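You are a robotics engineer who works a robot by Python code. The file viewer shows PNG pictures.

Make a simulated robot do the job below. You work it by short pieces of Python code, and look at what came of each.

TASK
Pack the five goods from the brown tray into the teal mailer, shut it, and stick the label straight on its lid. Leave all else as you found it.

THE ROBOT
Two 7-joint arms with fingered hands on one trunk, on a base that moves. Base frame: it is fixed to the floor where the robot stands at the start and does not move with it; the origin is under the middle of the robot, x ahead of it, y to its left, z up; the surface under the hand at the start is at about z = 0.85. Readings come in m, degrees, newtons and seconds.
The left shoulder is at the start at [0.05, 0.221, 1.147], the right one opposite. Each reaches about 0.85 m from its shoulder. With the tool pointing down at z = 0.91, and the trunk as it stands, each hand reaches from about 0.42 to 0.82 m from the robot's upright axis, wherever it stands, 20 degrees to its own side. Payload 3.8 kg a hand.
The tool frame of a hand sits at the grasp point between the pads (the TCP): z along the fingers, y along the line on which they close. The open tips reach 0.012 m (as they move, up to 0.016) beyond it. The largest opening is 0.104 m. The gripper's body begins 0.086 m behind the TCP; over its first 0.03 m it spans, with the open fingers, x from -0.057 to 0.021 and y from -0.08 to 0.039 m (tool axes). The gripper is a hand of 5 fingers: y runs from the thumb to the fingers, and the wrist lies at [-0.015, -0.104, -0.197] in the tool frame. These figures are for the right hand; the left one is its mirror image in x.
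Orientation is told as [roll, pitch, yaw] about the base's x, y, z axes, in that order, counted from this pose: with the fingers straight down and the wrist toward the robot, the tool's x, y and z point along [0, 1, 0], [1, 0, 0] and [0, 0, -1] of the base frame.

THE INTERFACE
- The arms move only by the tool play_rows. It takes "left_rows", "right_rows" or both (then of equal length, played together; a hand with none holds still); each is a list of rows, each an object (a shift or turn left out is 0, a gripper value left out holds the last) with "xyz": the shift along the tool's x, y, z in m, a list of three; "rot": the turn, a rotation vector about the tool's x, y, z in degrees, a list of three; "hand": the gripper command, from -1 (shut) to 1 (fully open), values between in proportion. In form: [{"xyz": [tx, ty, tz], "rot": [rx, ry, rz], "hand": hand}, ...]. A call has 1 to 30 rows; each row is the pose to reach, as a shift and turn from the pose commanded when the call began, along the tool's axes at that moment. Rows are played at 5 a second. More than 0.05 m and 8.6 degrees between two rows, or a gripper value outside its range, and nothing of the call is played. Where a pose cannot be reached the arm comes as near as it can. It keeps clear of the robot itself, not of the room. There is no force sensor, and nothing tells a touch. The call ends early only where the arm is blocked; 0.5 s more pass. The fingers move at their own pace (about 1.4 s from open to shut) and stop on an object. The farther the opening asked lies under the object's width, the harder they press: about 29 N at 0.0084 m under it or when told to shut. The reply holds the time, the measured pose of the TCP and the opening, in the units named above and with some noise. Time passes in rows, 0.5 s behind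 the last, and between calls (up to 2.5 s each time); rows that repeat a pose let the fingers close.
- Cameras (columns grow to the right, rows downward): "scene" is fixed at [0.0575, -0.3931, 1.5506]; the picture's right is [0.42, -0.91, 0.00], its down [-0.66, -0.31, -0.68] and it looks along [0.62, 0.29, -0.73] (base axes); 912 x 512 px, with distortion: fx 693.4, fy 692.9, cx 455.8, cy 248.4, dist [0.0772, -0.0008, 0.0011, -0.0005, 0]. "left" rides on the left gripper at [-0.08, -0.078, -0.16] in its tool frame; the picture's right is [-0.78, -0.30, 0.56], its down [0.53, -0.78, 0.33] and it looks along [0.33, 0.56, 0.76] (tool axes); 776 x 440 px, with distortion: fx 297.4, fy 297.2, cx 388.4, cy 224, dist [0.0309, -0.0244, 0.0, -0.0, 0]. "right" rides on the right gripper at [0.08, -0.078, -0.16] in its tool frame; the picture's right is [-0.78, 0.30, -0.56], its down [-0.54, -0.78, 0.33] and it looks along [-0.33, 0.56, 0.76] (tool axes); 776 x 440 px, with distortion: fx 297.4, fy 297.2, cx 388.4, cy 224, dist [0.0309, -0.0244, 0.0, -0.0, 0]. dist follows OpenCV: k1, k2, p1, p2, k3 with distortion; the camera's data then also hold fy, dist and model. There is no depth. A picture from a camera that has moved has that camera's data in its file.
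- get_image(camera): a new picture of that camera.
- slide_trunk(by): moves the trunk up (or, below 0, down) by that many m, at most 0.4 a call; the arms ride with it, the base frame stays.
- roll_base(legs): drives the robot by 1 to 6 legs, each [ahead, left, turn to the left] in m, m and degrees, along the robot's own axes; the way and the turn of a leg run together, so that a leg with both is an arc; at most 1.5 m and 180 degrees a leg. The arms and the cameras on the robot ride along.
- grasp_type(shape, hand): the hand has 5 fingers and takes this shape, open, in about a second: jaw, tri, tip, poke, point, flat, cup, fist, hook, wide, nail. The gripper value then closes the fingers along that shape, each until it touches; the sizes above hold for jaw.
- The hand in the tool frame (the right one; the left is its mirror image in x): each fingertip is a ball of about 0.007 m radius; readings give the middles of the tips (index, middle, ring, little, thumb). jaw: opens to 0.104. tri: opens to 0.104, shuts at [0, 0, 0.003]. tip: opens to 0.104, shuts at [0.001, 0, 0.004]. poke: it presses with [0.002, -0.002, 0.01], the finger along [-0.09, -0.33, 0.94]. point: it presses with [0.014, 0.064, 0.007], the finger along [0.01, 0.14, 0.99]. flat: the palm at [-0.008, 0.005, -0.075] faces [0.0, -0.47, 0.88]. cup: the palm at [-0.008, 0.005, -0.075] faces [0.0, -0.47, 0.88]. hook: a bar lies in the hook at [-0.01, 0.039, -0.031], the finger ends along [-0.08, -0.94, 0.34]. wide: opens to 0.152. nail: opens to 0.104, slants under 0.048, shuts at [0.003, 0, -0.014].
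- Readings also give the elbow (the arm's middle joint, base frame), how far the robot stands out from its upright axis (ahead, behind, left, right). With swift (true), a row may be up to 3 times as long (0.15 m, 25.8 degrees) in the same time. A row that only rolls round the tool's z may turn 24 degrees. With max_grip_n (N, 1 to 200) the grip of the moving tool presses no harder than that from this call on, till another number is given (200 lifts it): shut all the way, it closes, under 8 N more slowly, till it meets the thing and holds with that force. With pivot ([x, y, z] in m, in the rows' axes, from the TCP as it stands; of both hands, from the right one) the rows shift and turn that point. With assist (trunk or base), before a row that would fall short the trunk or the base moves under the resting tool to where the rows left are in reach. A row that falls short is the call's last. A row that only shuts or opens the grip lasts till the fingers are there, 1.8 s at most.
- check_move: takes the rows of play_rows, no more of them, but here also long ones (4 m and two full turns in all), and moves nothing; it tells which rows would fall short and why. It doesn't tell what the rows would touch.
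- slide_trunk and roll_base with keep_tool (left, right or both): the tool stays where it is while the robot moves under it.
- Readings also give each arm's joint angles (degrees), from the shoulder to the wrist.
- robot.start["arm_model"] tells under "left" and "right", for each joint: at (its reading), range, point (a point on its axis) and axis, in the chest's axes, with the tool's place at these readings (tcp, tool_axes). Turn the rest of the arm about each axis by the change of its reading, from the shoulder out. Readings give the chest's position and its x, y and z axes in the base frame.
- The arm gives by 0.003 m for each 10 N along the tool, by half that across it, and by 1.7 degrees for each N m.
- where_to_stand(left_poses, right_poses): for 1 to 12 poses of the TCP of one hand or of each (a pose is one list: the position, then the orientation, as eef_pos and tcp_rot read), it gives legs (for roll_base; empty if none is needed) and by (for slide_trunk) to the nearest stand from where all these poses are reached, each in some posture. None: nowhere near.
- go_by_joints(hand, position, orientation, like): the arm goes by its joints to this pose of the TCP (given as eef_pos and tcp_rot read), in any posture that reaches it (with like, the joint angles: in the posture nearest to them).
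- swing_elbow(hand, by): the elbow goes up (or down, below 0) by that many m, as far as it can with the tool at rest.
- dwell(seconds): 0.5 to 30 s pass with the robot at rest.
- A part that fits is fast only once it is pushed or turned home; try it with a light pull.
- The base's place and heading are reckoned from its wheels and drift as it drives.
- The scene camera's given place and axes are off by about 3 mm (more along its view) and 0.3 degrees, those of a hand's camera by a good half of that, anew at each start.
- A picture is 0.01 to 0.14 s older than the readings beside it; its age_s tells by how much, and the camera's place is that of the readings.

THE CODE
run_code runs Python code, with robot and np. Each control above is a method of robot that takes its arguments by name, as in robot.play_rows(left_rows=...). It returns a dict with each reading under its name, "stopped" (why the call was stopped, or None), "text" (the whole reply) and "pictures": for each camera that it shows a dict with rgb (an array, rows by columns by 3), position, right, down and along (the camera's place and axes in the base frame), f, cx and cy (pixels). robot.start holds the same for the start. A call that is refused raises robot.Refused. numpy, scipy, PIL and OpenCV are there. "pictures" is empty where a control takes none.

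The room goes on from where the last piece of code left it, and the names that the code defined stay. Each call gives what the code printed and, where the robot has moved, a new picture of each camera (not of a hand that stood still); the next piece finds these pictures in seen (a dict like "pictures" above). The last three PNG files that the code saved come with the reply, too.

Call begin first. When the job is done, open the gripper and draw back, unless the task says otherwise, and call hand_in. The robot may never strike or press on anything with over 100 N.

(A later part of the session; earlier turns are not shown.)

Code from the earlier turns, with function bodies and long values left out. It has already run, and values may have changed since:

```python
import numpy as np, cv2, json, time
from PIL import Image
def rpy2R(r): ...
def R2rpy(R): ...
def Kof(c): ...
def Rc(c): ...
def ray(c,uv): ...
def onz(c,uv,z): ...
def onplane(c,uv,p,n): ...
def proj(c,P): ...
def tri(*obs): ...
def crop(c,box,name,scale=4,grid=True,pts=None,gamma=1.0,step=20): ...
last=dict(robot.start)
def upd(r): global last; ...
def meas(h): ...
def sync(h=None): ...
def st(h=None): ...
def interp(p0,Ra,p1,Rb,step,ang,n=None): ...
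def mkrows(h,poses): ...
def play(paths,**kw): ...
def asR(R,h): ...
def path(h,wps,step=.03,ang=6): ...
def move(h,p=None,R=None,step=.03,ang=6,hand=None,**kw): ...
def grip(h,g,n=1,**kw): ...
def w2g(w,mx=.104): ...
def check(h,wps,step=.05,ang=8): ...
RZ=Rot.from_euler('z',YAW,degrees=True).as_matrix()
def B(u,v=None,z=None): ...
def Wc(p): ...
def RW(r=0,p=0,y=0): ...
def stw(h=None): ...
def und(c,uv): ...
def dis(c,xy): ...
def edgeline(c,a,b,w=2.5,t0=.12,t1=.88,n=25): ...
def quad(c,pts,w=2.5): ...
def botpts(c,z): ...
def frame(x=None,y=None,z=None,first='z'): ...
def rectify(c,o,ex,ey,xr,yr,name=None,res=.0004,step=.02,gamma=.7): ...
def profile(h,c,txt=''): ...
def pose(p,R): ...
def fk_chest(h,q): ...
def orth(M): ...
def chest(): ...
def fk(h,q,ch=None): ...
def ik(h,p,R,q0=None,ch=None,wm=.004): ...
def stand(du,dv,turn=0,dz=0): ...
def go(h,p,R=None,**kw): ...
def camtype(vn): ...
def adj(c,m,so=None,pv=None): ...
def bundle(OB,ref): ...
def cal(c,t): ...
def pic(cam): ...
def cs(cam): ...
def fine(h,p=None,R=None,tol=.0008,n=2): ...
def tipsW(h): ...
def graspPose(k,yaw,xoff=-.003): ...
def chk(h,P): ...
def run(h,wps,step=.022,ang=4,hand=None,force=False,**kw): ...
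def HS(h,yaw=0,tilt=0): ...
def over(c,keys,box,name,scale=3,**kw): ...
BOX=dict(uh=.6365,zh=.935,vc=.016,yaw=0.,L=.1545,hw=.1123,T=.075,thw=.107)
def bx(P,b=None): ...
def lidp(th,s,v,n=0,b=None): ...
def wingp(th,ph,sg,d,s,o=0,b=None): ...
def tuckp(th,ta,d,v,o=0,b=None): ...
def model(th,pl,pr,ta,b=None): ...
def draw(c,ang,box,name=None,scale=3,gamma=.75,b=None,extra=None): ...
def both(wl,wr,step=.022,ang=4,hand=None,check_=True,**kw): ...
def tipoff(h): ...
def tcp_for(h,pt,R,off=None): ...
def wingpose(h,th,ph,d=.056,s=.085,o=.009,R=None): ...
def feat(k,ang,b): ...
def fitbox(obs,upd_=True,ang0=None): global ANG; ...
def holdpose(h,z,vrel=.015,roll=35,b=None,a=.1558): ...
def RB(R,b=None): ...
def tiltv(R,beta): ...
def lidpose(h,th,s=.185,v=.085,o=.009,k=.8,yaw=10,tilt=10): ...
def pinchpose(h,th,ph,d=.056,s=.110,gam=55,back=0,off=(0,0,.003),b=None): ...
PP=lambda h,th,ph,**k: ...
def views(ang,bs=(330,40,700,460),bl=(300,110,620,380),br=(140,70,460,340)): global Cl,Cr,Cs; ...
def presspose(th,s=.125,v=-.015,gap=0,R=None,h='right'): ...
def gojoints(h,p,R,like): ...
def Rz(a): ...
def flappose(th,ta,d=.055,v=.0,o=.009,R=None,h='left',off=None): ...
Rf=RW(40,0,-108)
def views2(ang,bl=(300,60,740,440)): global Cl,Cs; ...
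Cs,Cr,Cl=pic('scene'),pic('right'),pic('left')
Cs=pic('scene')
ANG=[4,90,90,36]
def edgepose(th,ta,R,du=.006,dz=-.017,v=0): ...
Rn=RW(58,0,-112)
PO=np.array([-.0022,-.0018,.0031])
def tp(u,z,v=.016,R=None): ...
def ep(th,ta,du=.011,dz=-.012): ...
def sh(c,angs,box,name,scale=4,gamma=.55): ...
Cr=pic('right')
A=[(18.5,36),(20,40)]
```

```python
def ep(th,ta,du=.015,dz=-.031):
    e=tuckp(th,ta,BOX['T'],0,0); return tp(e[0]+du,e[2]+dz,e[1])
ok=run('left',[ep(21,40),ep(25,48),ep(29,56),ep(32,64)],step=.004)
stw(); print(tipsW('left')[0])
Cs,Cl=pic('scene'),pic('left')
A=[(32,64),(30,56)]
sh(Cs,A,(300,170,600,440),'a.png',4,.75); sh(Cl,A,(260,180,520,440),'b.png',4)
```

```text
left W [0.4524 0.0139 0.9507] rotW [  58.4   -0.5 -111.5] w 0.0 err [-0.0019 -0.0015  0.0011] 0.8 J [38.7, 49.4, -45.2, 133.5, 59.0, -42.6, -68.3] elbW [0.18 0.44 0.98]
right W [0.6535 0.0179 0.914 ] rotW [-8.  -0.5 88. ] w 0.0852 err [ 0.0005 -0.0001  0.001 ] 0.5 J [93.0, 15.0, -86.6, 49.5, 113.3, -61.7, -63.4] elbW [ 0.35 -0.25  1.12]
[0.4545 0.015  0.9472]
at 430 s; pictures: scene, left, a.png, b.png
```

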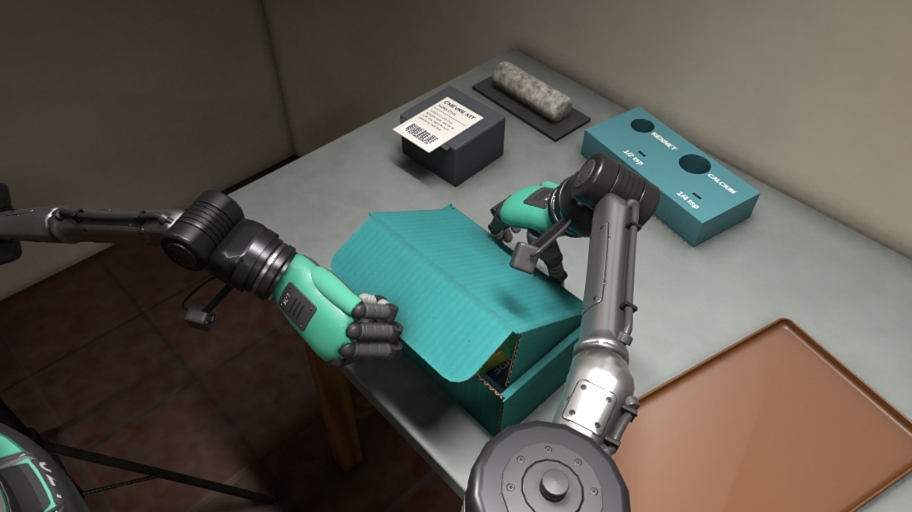

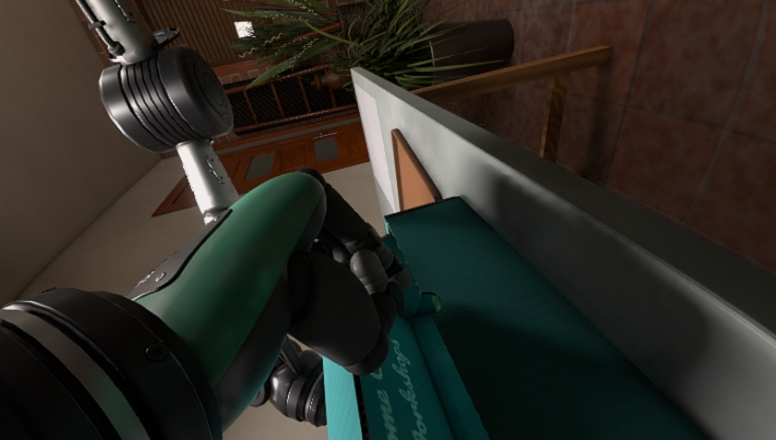

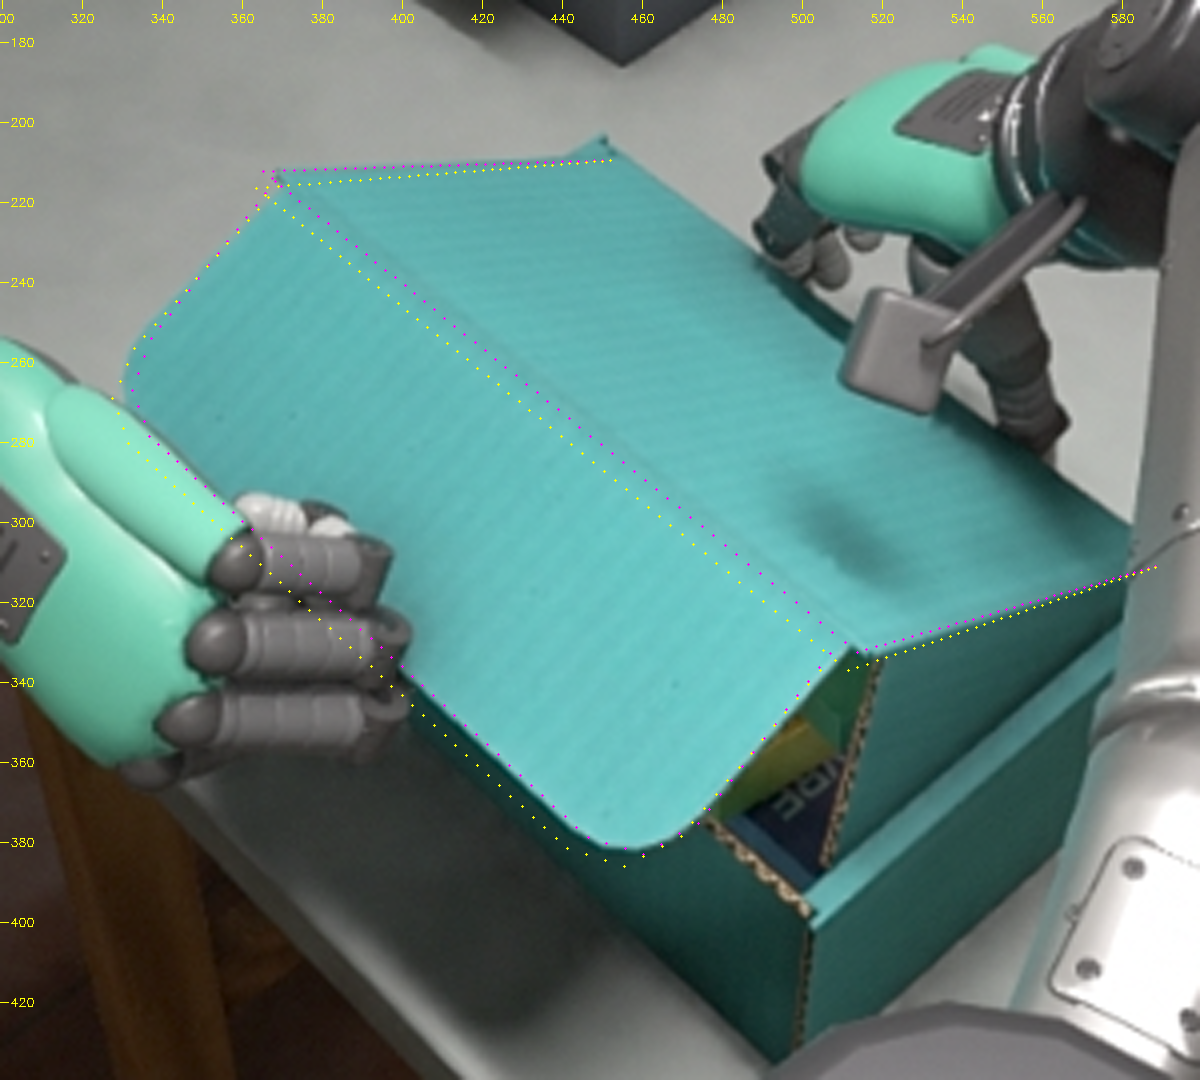

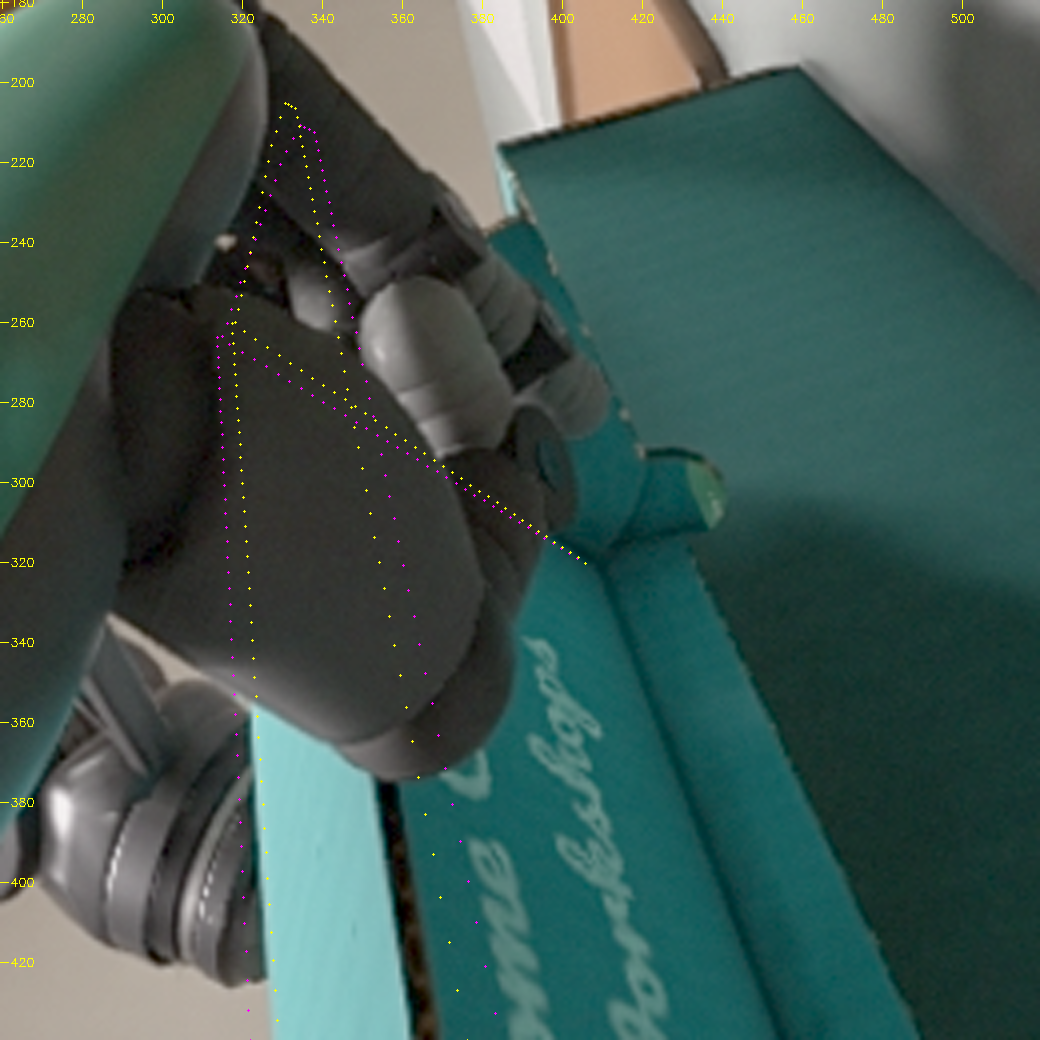

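```python
ok=run('left',[ep(35,72),ep(38,80),ep(40,88)],step=.004)
stw(); print(tipsW('left')[0])
Cs,Cl=pic('scene'),pic('left')
A=[(40,88),(39,82)]
sh(Cs,A,(300,170,600,440),'a.png',4,.75); sh(Cl,A,(260,180,520,440),'b.png',4)
```

```text
left W [0.4783 0.0158 0.9536] rotW [  58.4   -0.5 -111.6] w 0.0 err [-0.0021  0.0001  0.0025] 0.8 J [42.1, 47.2, -45.7, 128.2, 63.2, -42.8, -72.3] elbW [0.2  0.44 0.98]
right W [0.6533 0.018  0.9141] rotW [-8.  -0.5 88. ] w 0.0852 err [ 0.0003 -0.      0.0011] 0.5 J [93.0, 15.0, -86.6, 49.5, 113.3, -61.7, -63.4] elbW [ 0.35 -0.25  1.12]
[0.4803 0.0169 0.9501]
at 432 s; pictures: scene, left, a.png, b.png
```

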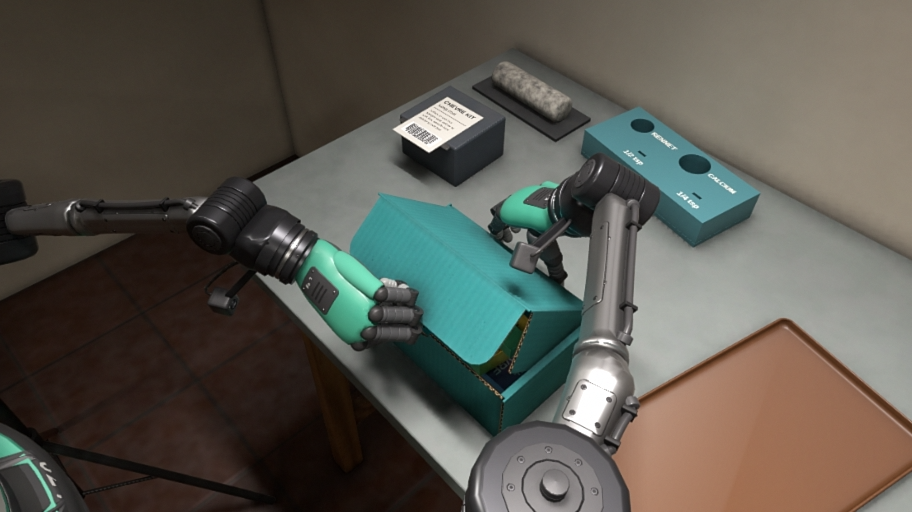

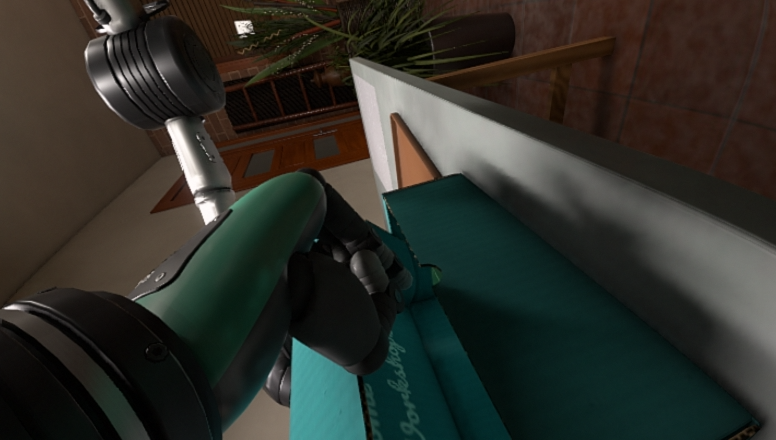

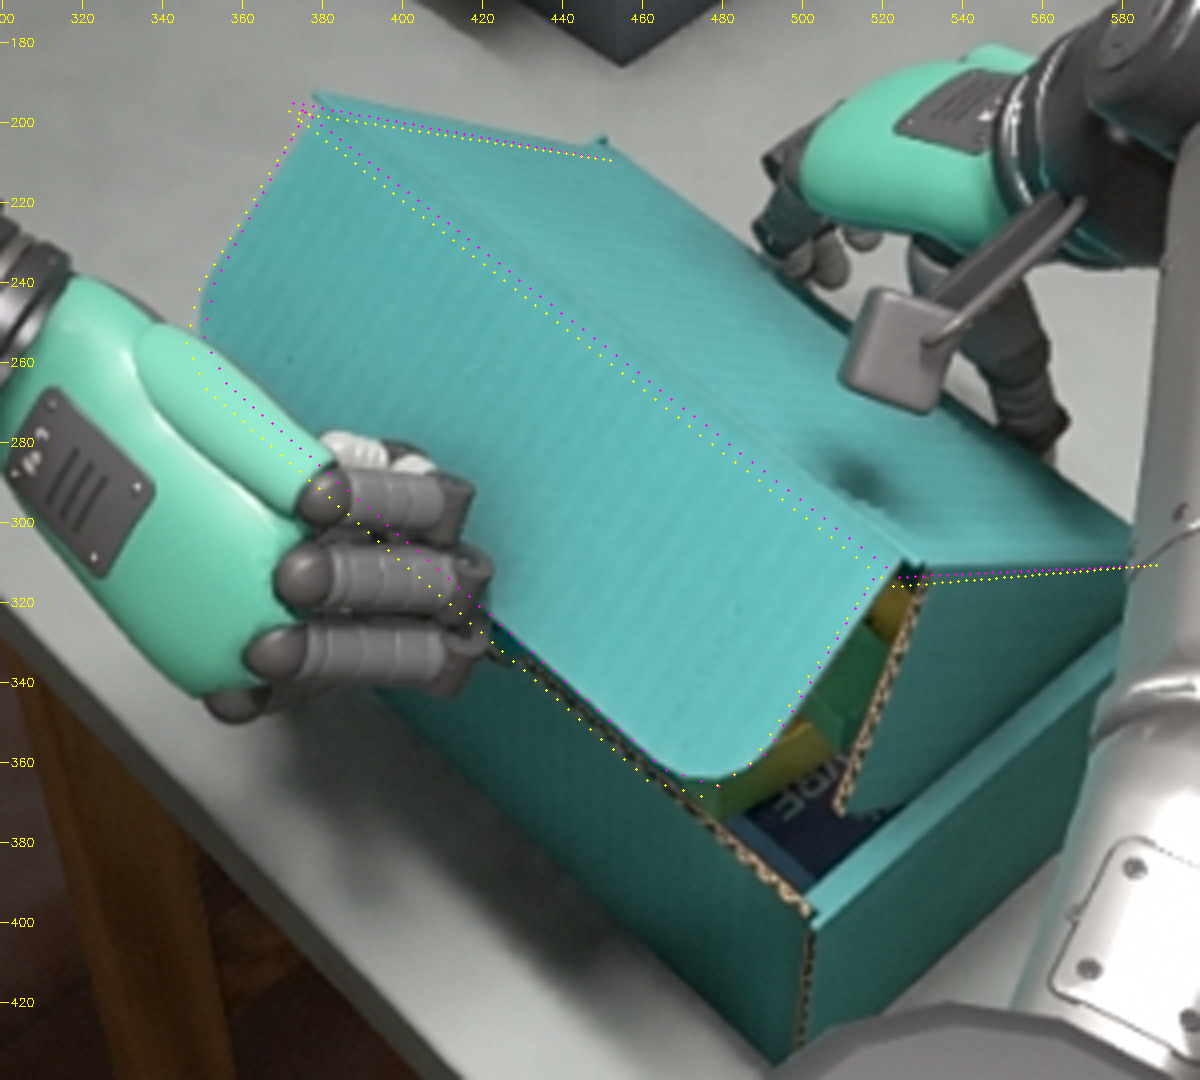

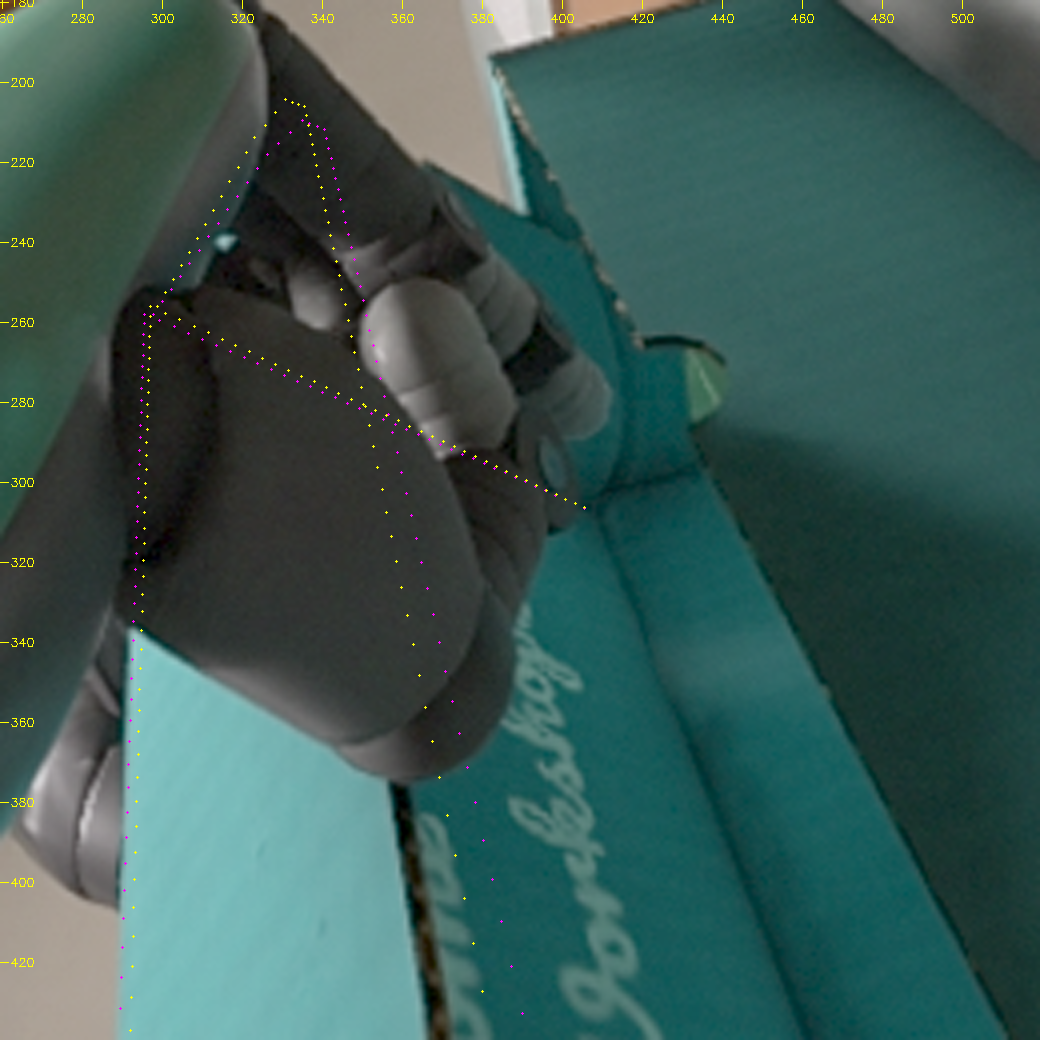

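```python
ok=run('left',[ep(41.5,96),ep(42.5,102)],step=.003)
stw('left'); print(tipsW('left')[0])
Cs=pic('scene')
sh(Cs,[(42.5,102),(43,98)],(300,170,600,440),'c.png',4,.75)
ok=run('left',[ep(41.5,96),ep(40,88),ep(38.5,80),ep(37,72),ep(34,60)],step=.005)
stw('left')
Cs,Cl=pic('scene'),pic('left')
A=[(38,76),(35,72)]
sh(Cs,A,(300,170,600,440),'a.png',4,.75); sh(Cl,A,(260,180,520,440),'b.png',4)
```

```text
left W [0.4967 0.0149 0.9482] rotW [  58.2   -0.3 -111.7] w 0.0 err [-0.0003 -0.0011  0.0009] 0.5 J [43.5, 45.8, -46.3, 124.4, 65.6, -42.5, -75.4] elbW [0.2  0.43 0.98]
[0.4987 0.016  0.9447]
left W [0.4536 0.0148 0.9636] rotW [  57.8   -0.3 -111.8] w 0.0 err [ 0.0001 -0.0006  0.0026] 0.4 J [40.8, 49.3, -44.7, 133.8, 60.7, -44.4, -67.6] elbW [0.19 0.44 0.98]
at 437 s; pictures: scene, left, c.png, a.png, b.png
```

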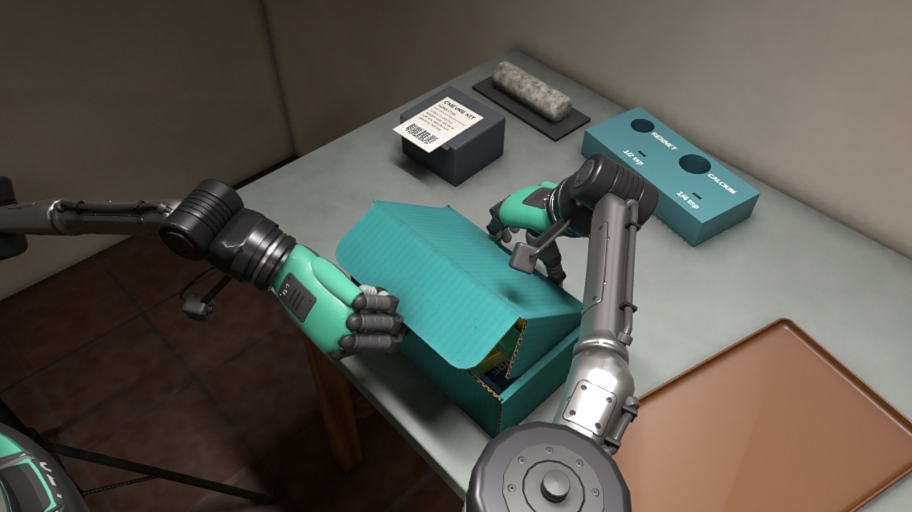

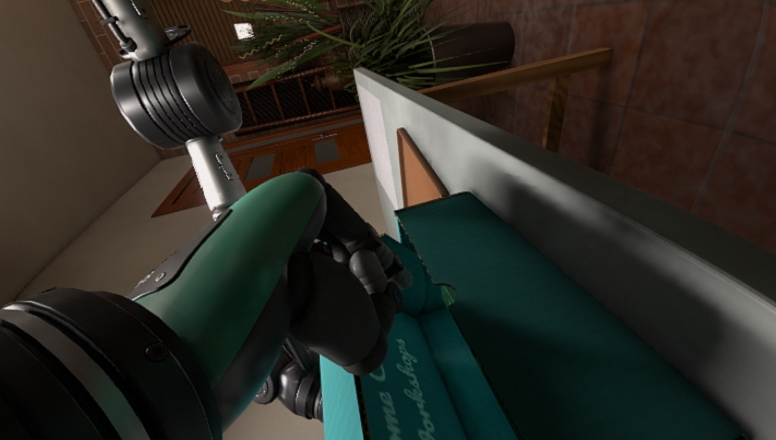

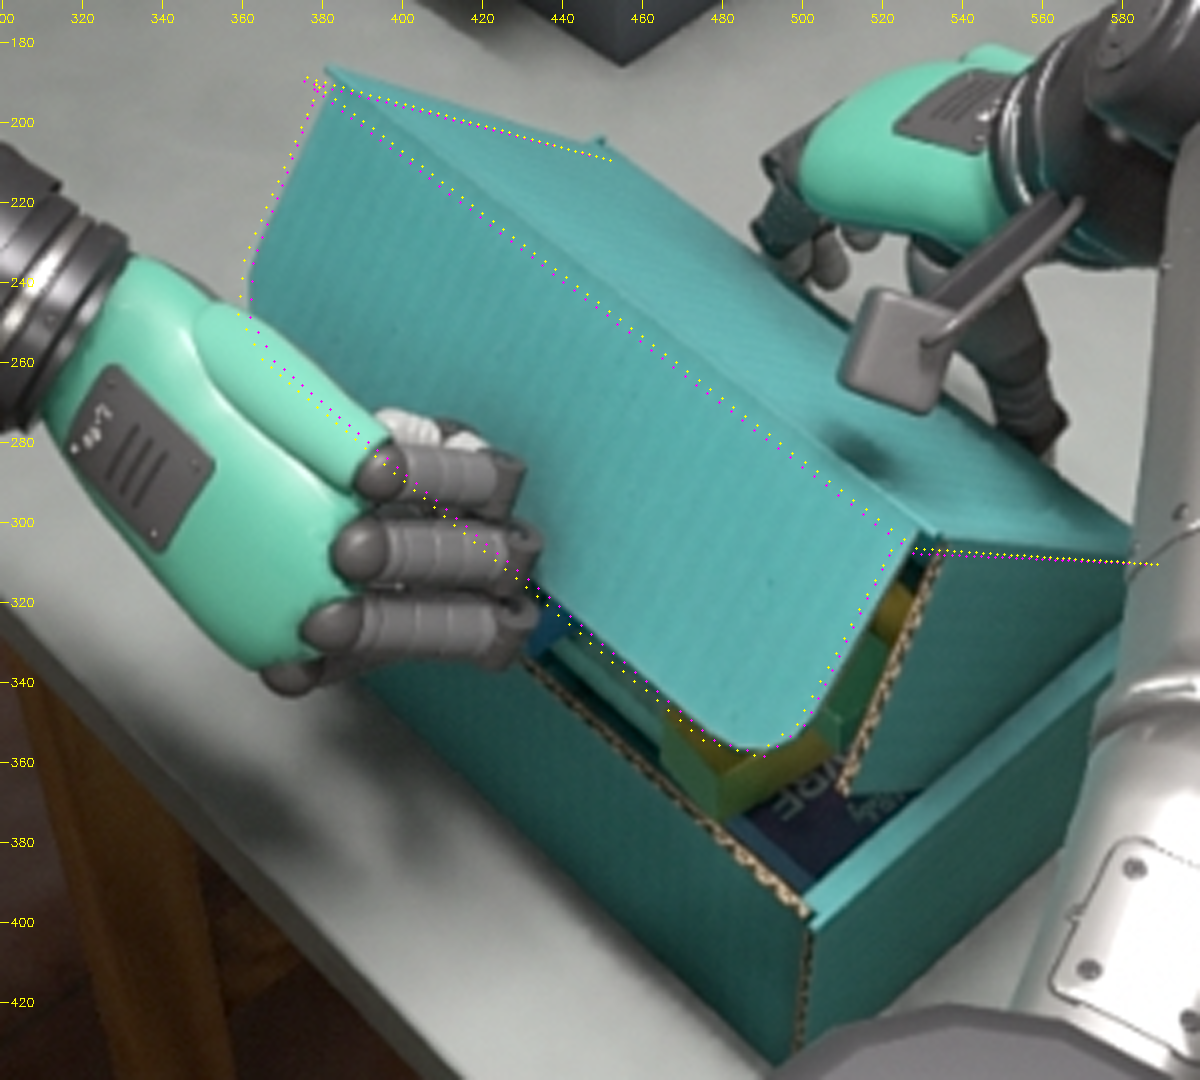

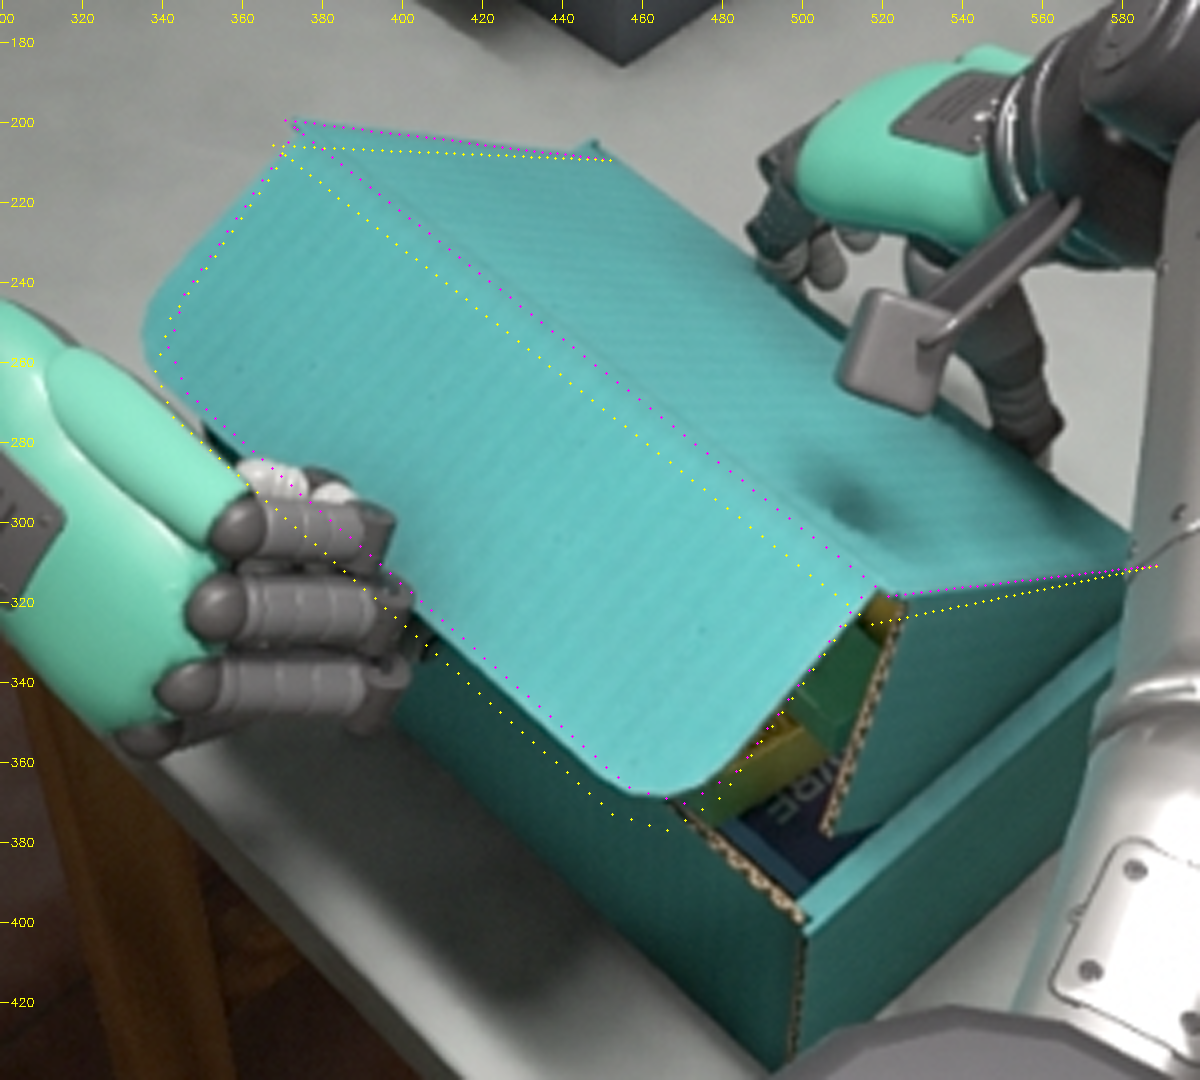

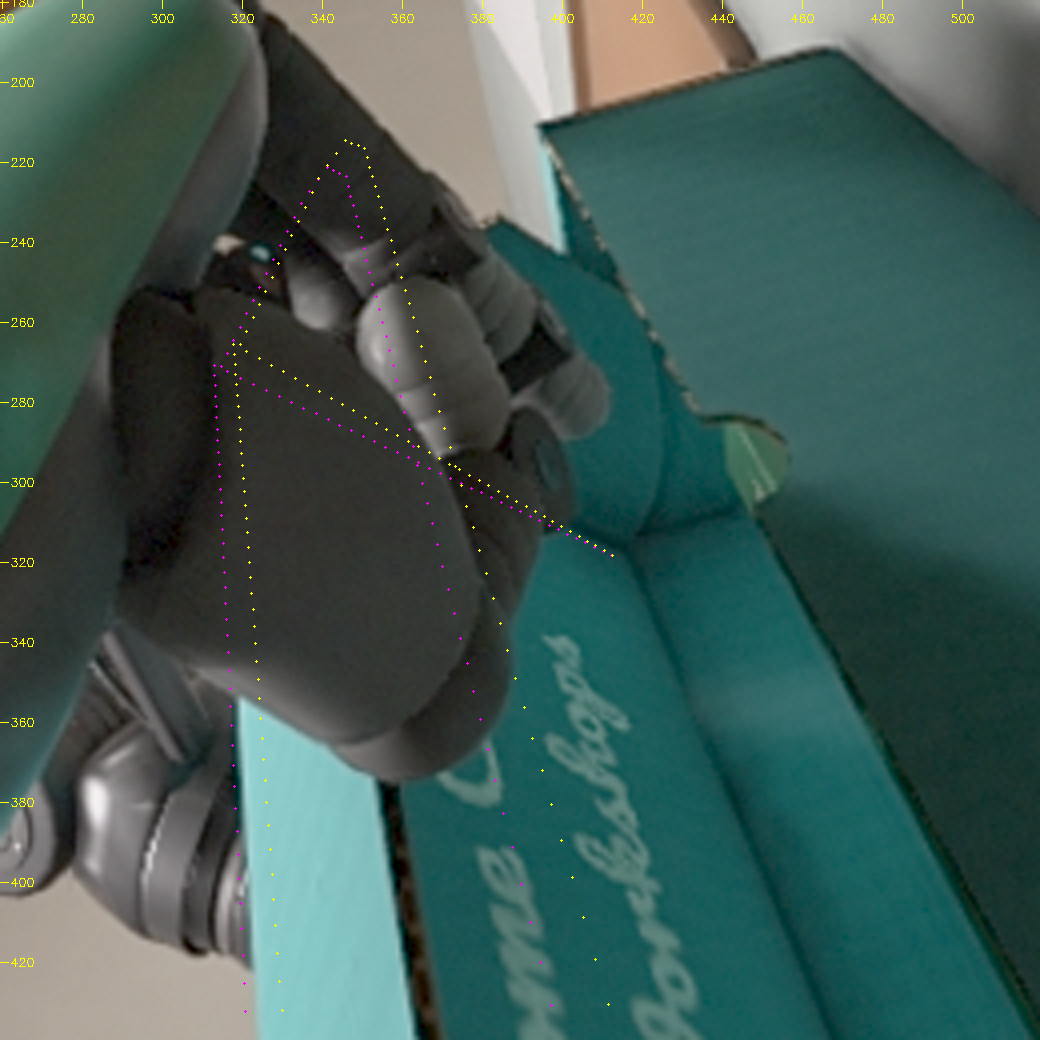

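```python
ok=run('left',[tp(.435,.957),tp(.425,.957)],step=.006)
upd(robot.dwell(seconds=1))
stw('left')
Cs,Cl=pic('scene'),pic('left')
A=[(37.5,68),(35,68)]
sh(Cs,A,(300,170,600,440),'a.png',4,.75); sh(Cl,A,(260,180,520,440),'b.png',4)
```

```text
left W [0.4243 0.0135 0.9616] rotW [  58.    -0.3 -111.8] w 0.0 err [ 0.0014 -0.0013  0.0011] 0.4 J [37.2, 51.6, -44.4, 139.6, 55.9, -44.2, -63.2] elbW [0.17 0.45 0.98]
at 439 s; pictures: scene, left, a.png, b.png
```

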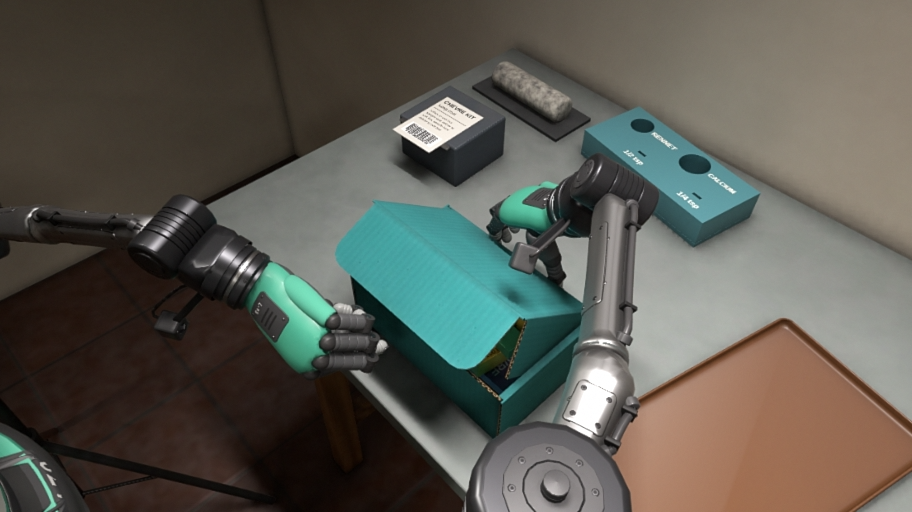

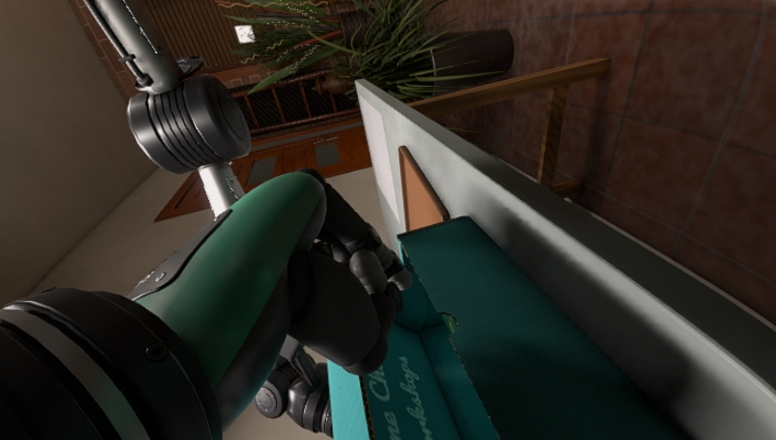

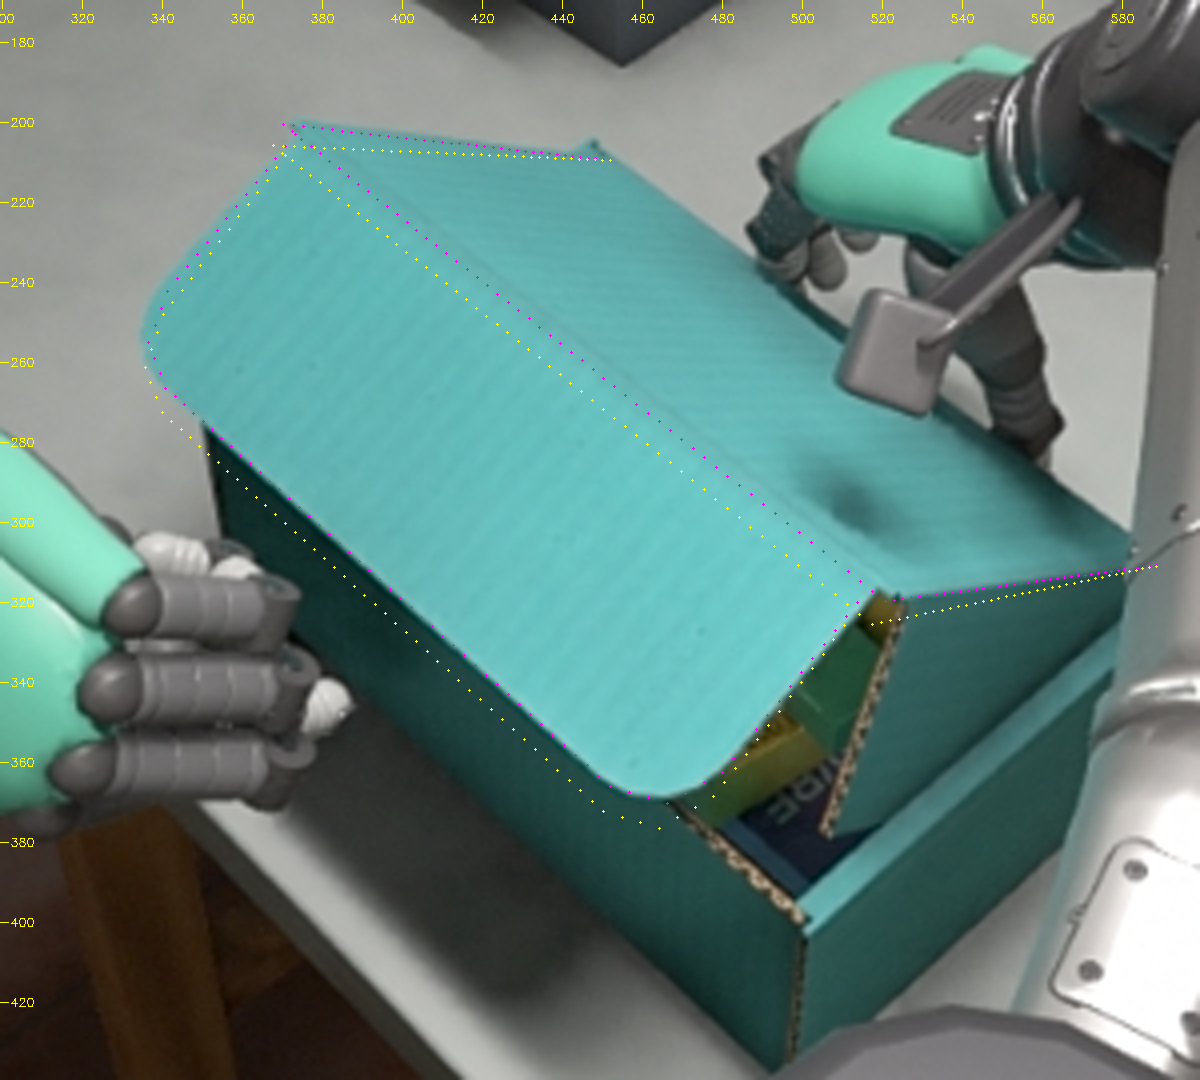

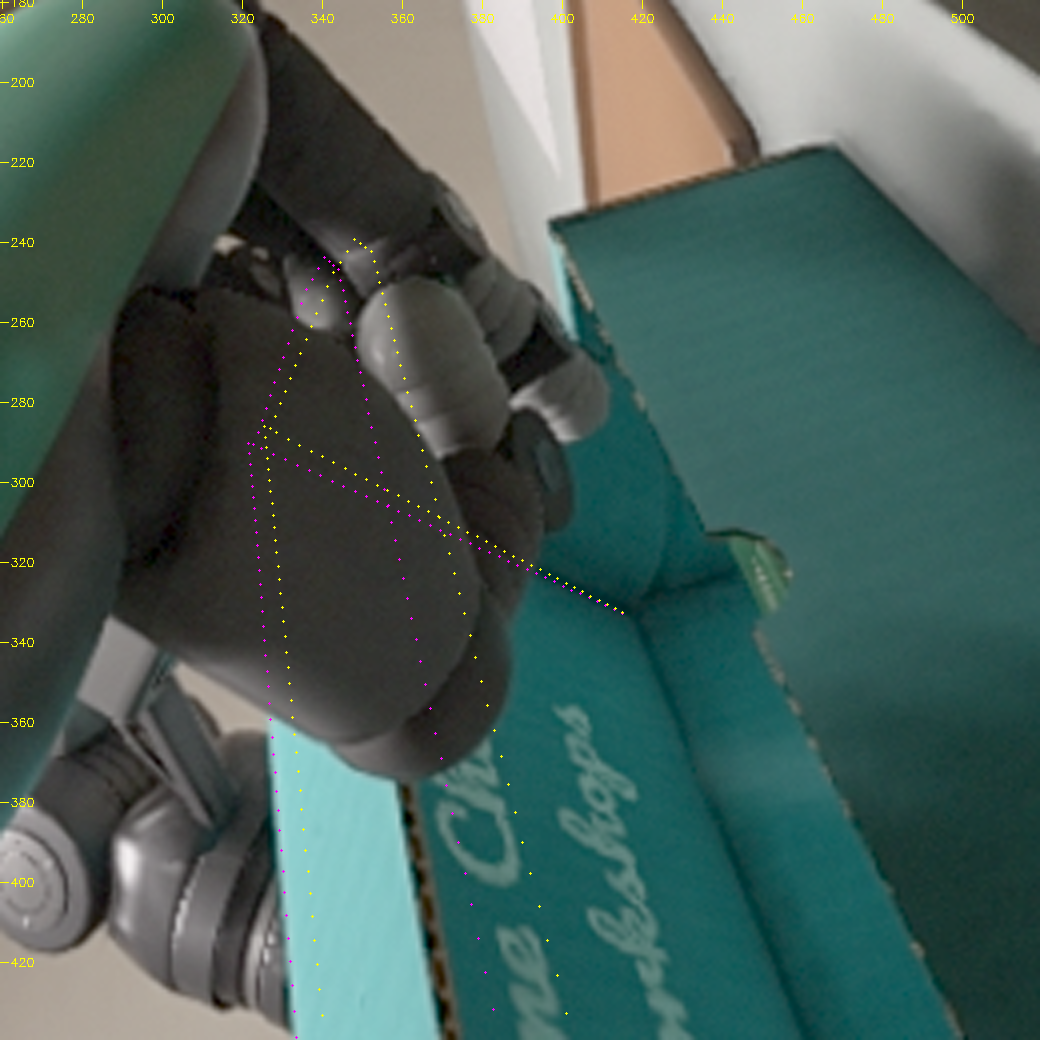

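```python
Rg=RW(50,0,-110)
def fp(th,ta,d,o=.009,du=0):
    e=tuckp(th,ta,d,0,o); return tp(e[0]+du,e[2],e[1],R=Rg)
ok=run('left',[tp(.425,1.0),tp(.435,1.03,R=Rg),fp(37.5,67,.056,o=.02),fp(37.5,67,.056,o=.010)],step=.012)
ok=ok and run('left',[fp(37.5,76,.055,du=.001),fp(38,86,.054,du=.003),fp(38,96,.0525,du=.004)],step=.003)
stw('left'); print(tipsW('left')[0],last['left_fingertips'][0])
Cs,Cl=pic('scene'),pic('left')
A=[(38,96),(34,90)]
sh(Cs,A,(300,170,600,440),'a.png',4,.75); sh(Cl,A,(280,180,540,440),'b.png',4)
```

```text
left W [0.4804 0.014  0.9968] rotW [  50.1   -0.4 -109.9] w 0.0 err [-0.0009 -0.0016  0.0028] 0.4 J [52.0, 42.7, -43.7, 126.9, 68.2, -57.3, -62.5] elbW [0.23 0.42 1.  ]
[0.4811 0.0136 0.9928] [-0.0026, 0.0001, 0.0032]
at 444 s; pictures: scene, left, a.png, b.png
```

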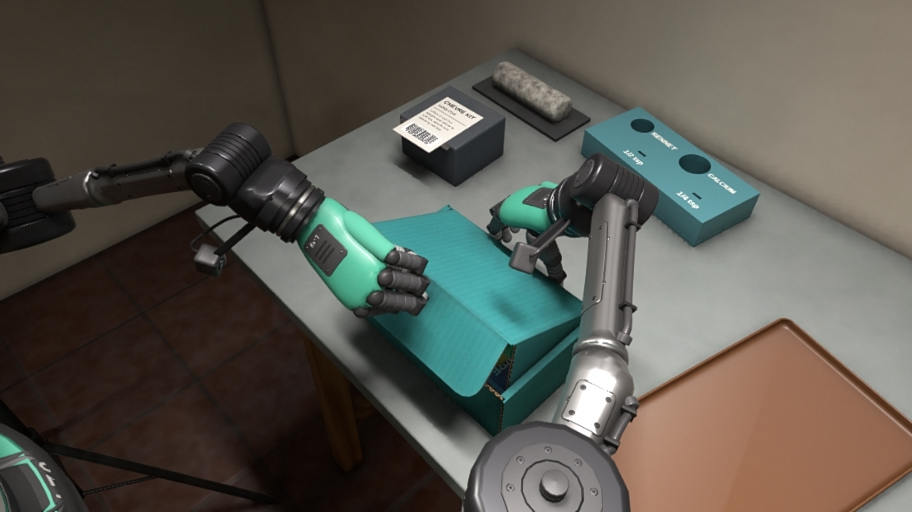

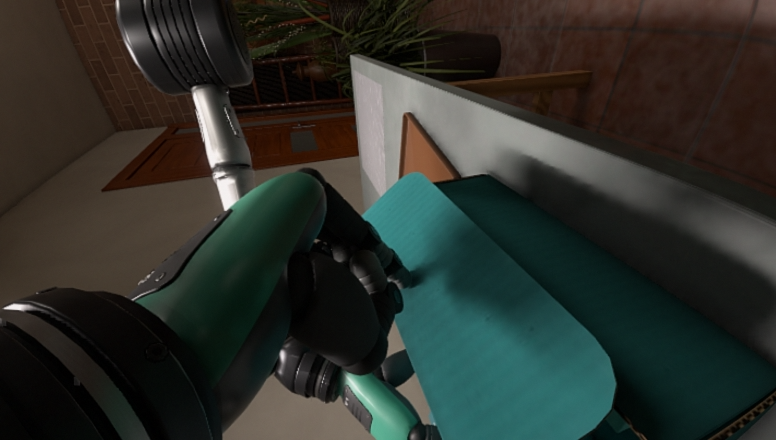

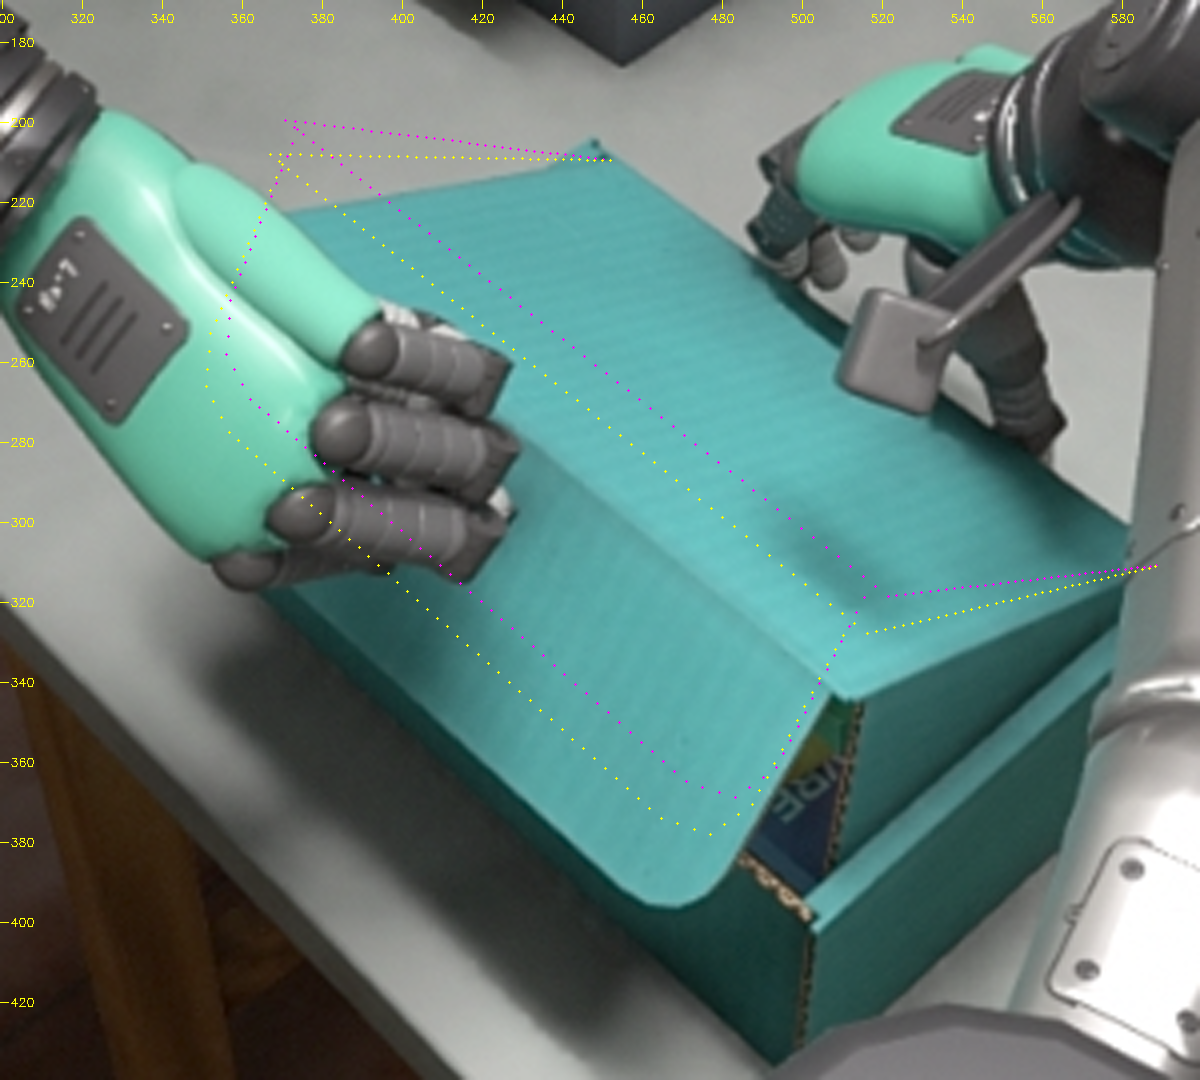

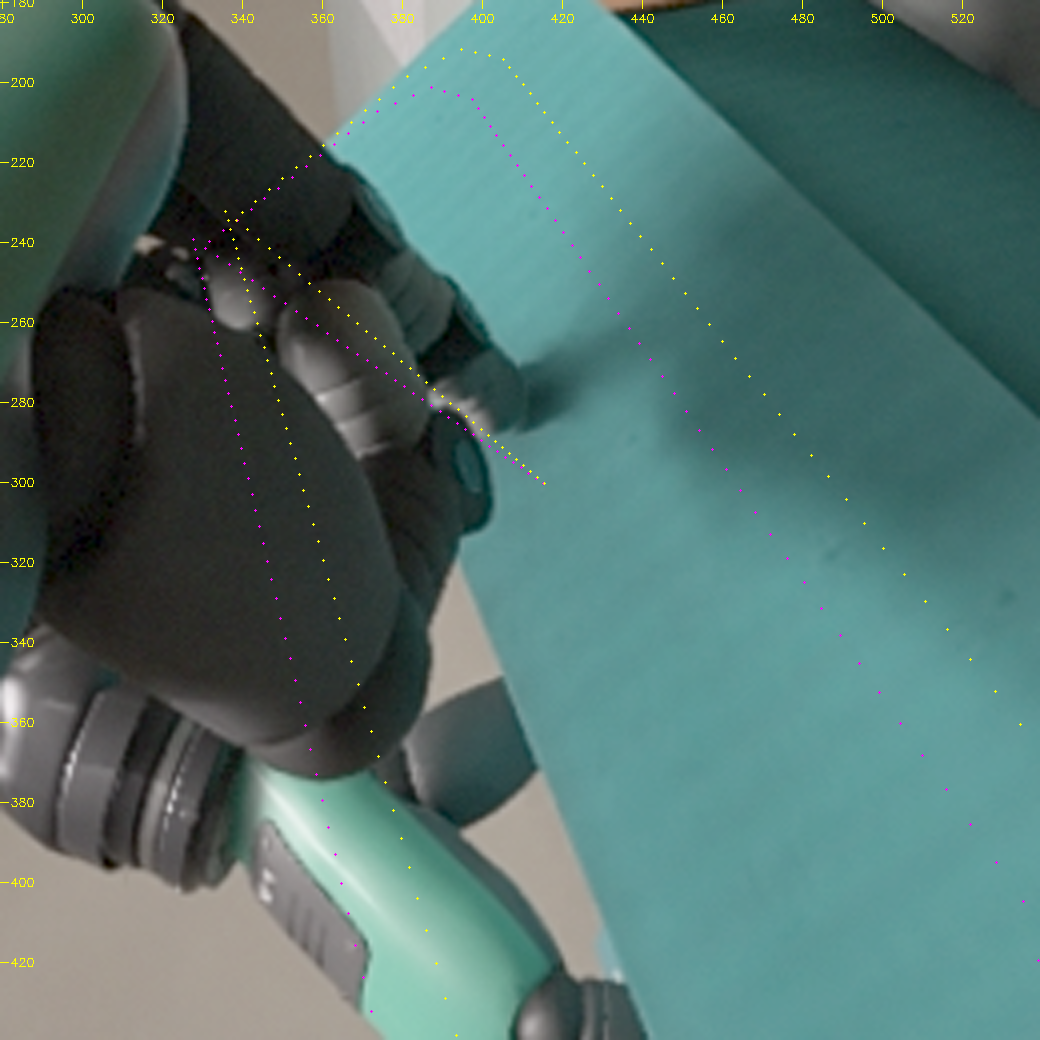

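```python
ok=run('left',[tp(.465,.995,R=Rg),tp(.425,.995,R=Rg),tp(.415,.95,R=Rn),tp(.420,.925)],step=.010)
stw('left')
Cs,Cl=pic('scene'),pic('left')
A=[(28,67),(31,67)]
sh(Cs,A,(300,170,600,440),'a.png',4,.75); sh(Cl,A,(260,180,520,440),'b.png',4)
```

```text
left W [0.4179 0.0144 0.9292] rotW [  58.1   -0.1 -111.6] w 0.0 err [-0.     -0.0005  0.0007] 0.4 J [32.6, 52.5, -46.6, 138.8, 51.4, -40.0, -64.9] elbW [0.16 0.46 0.98]
at 447 s; pictures: scene, left, a.png, b.png
```

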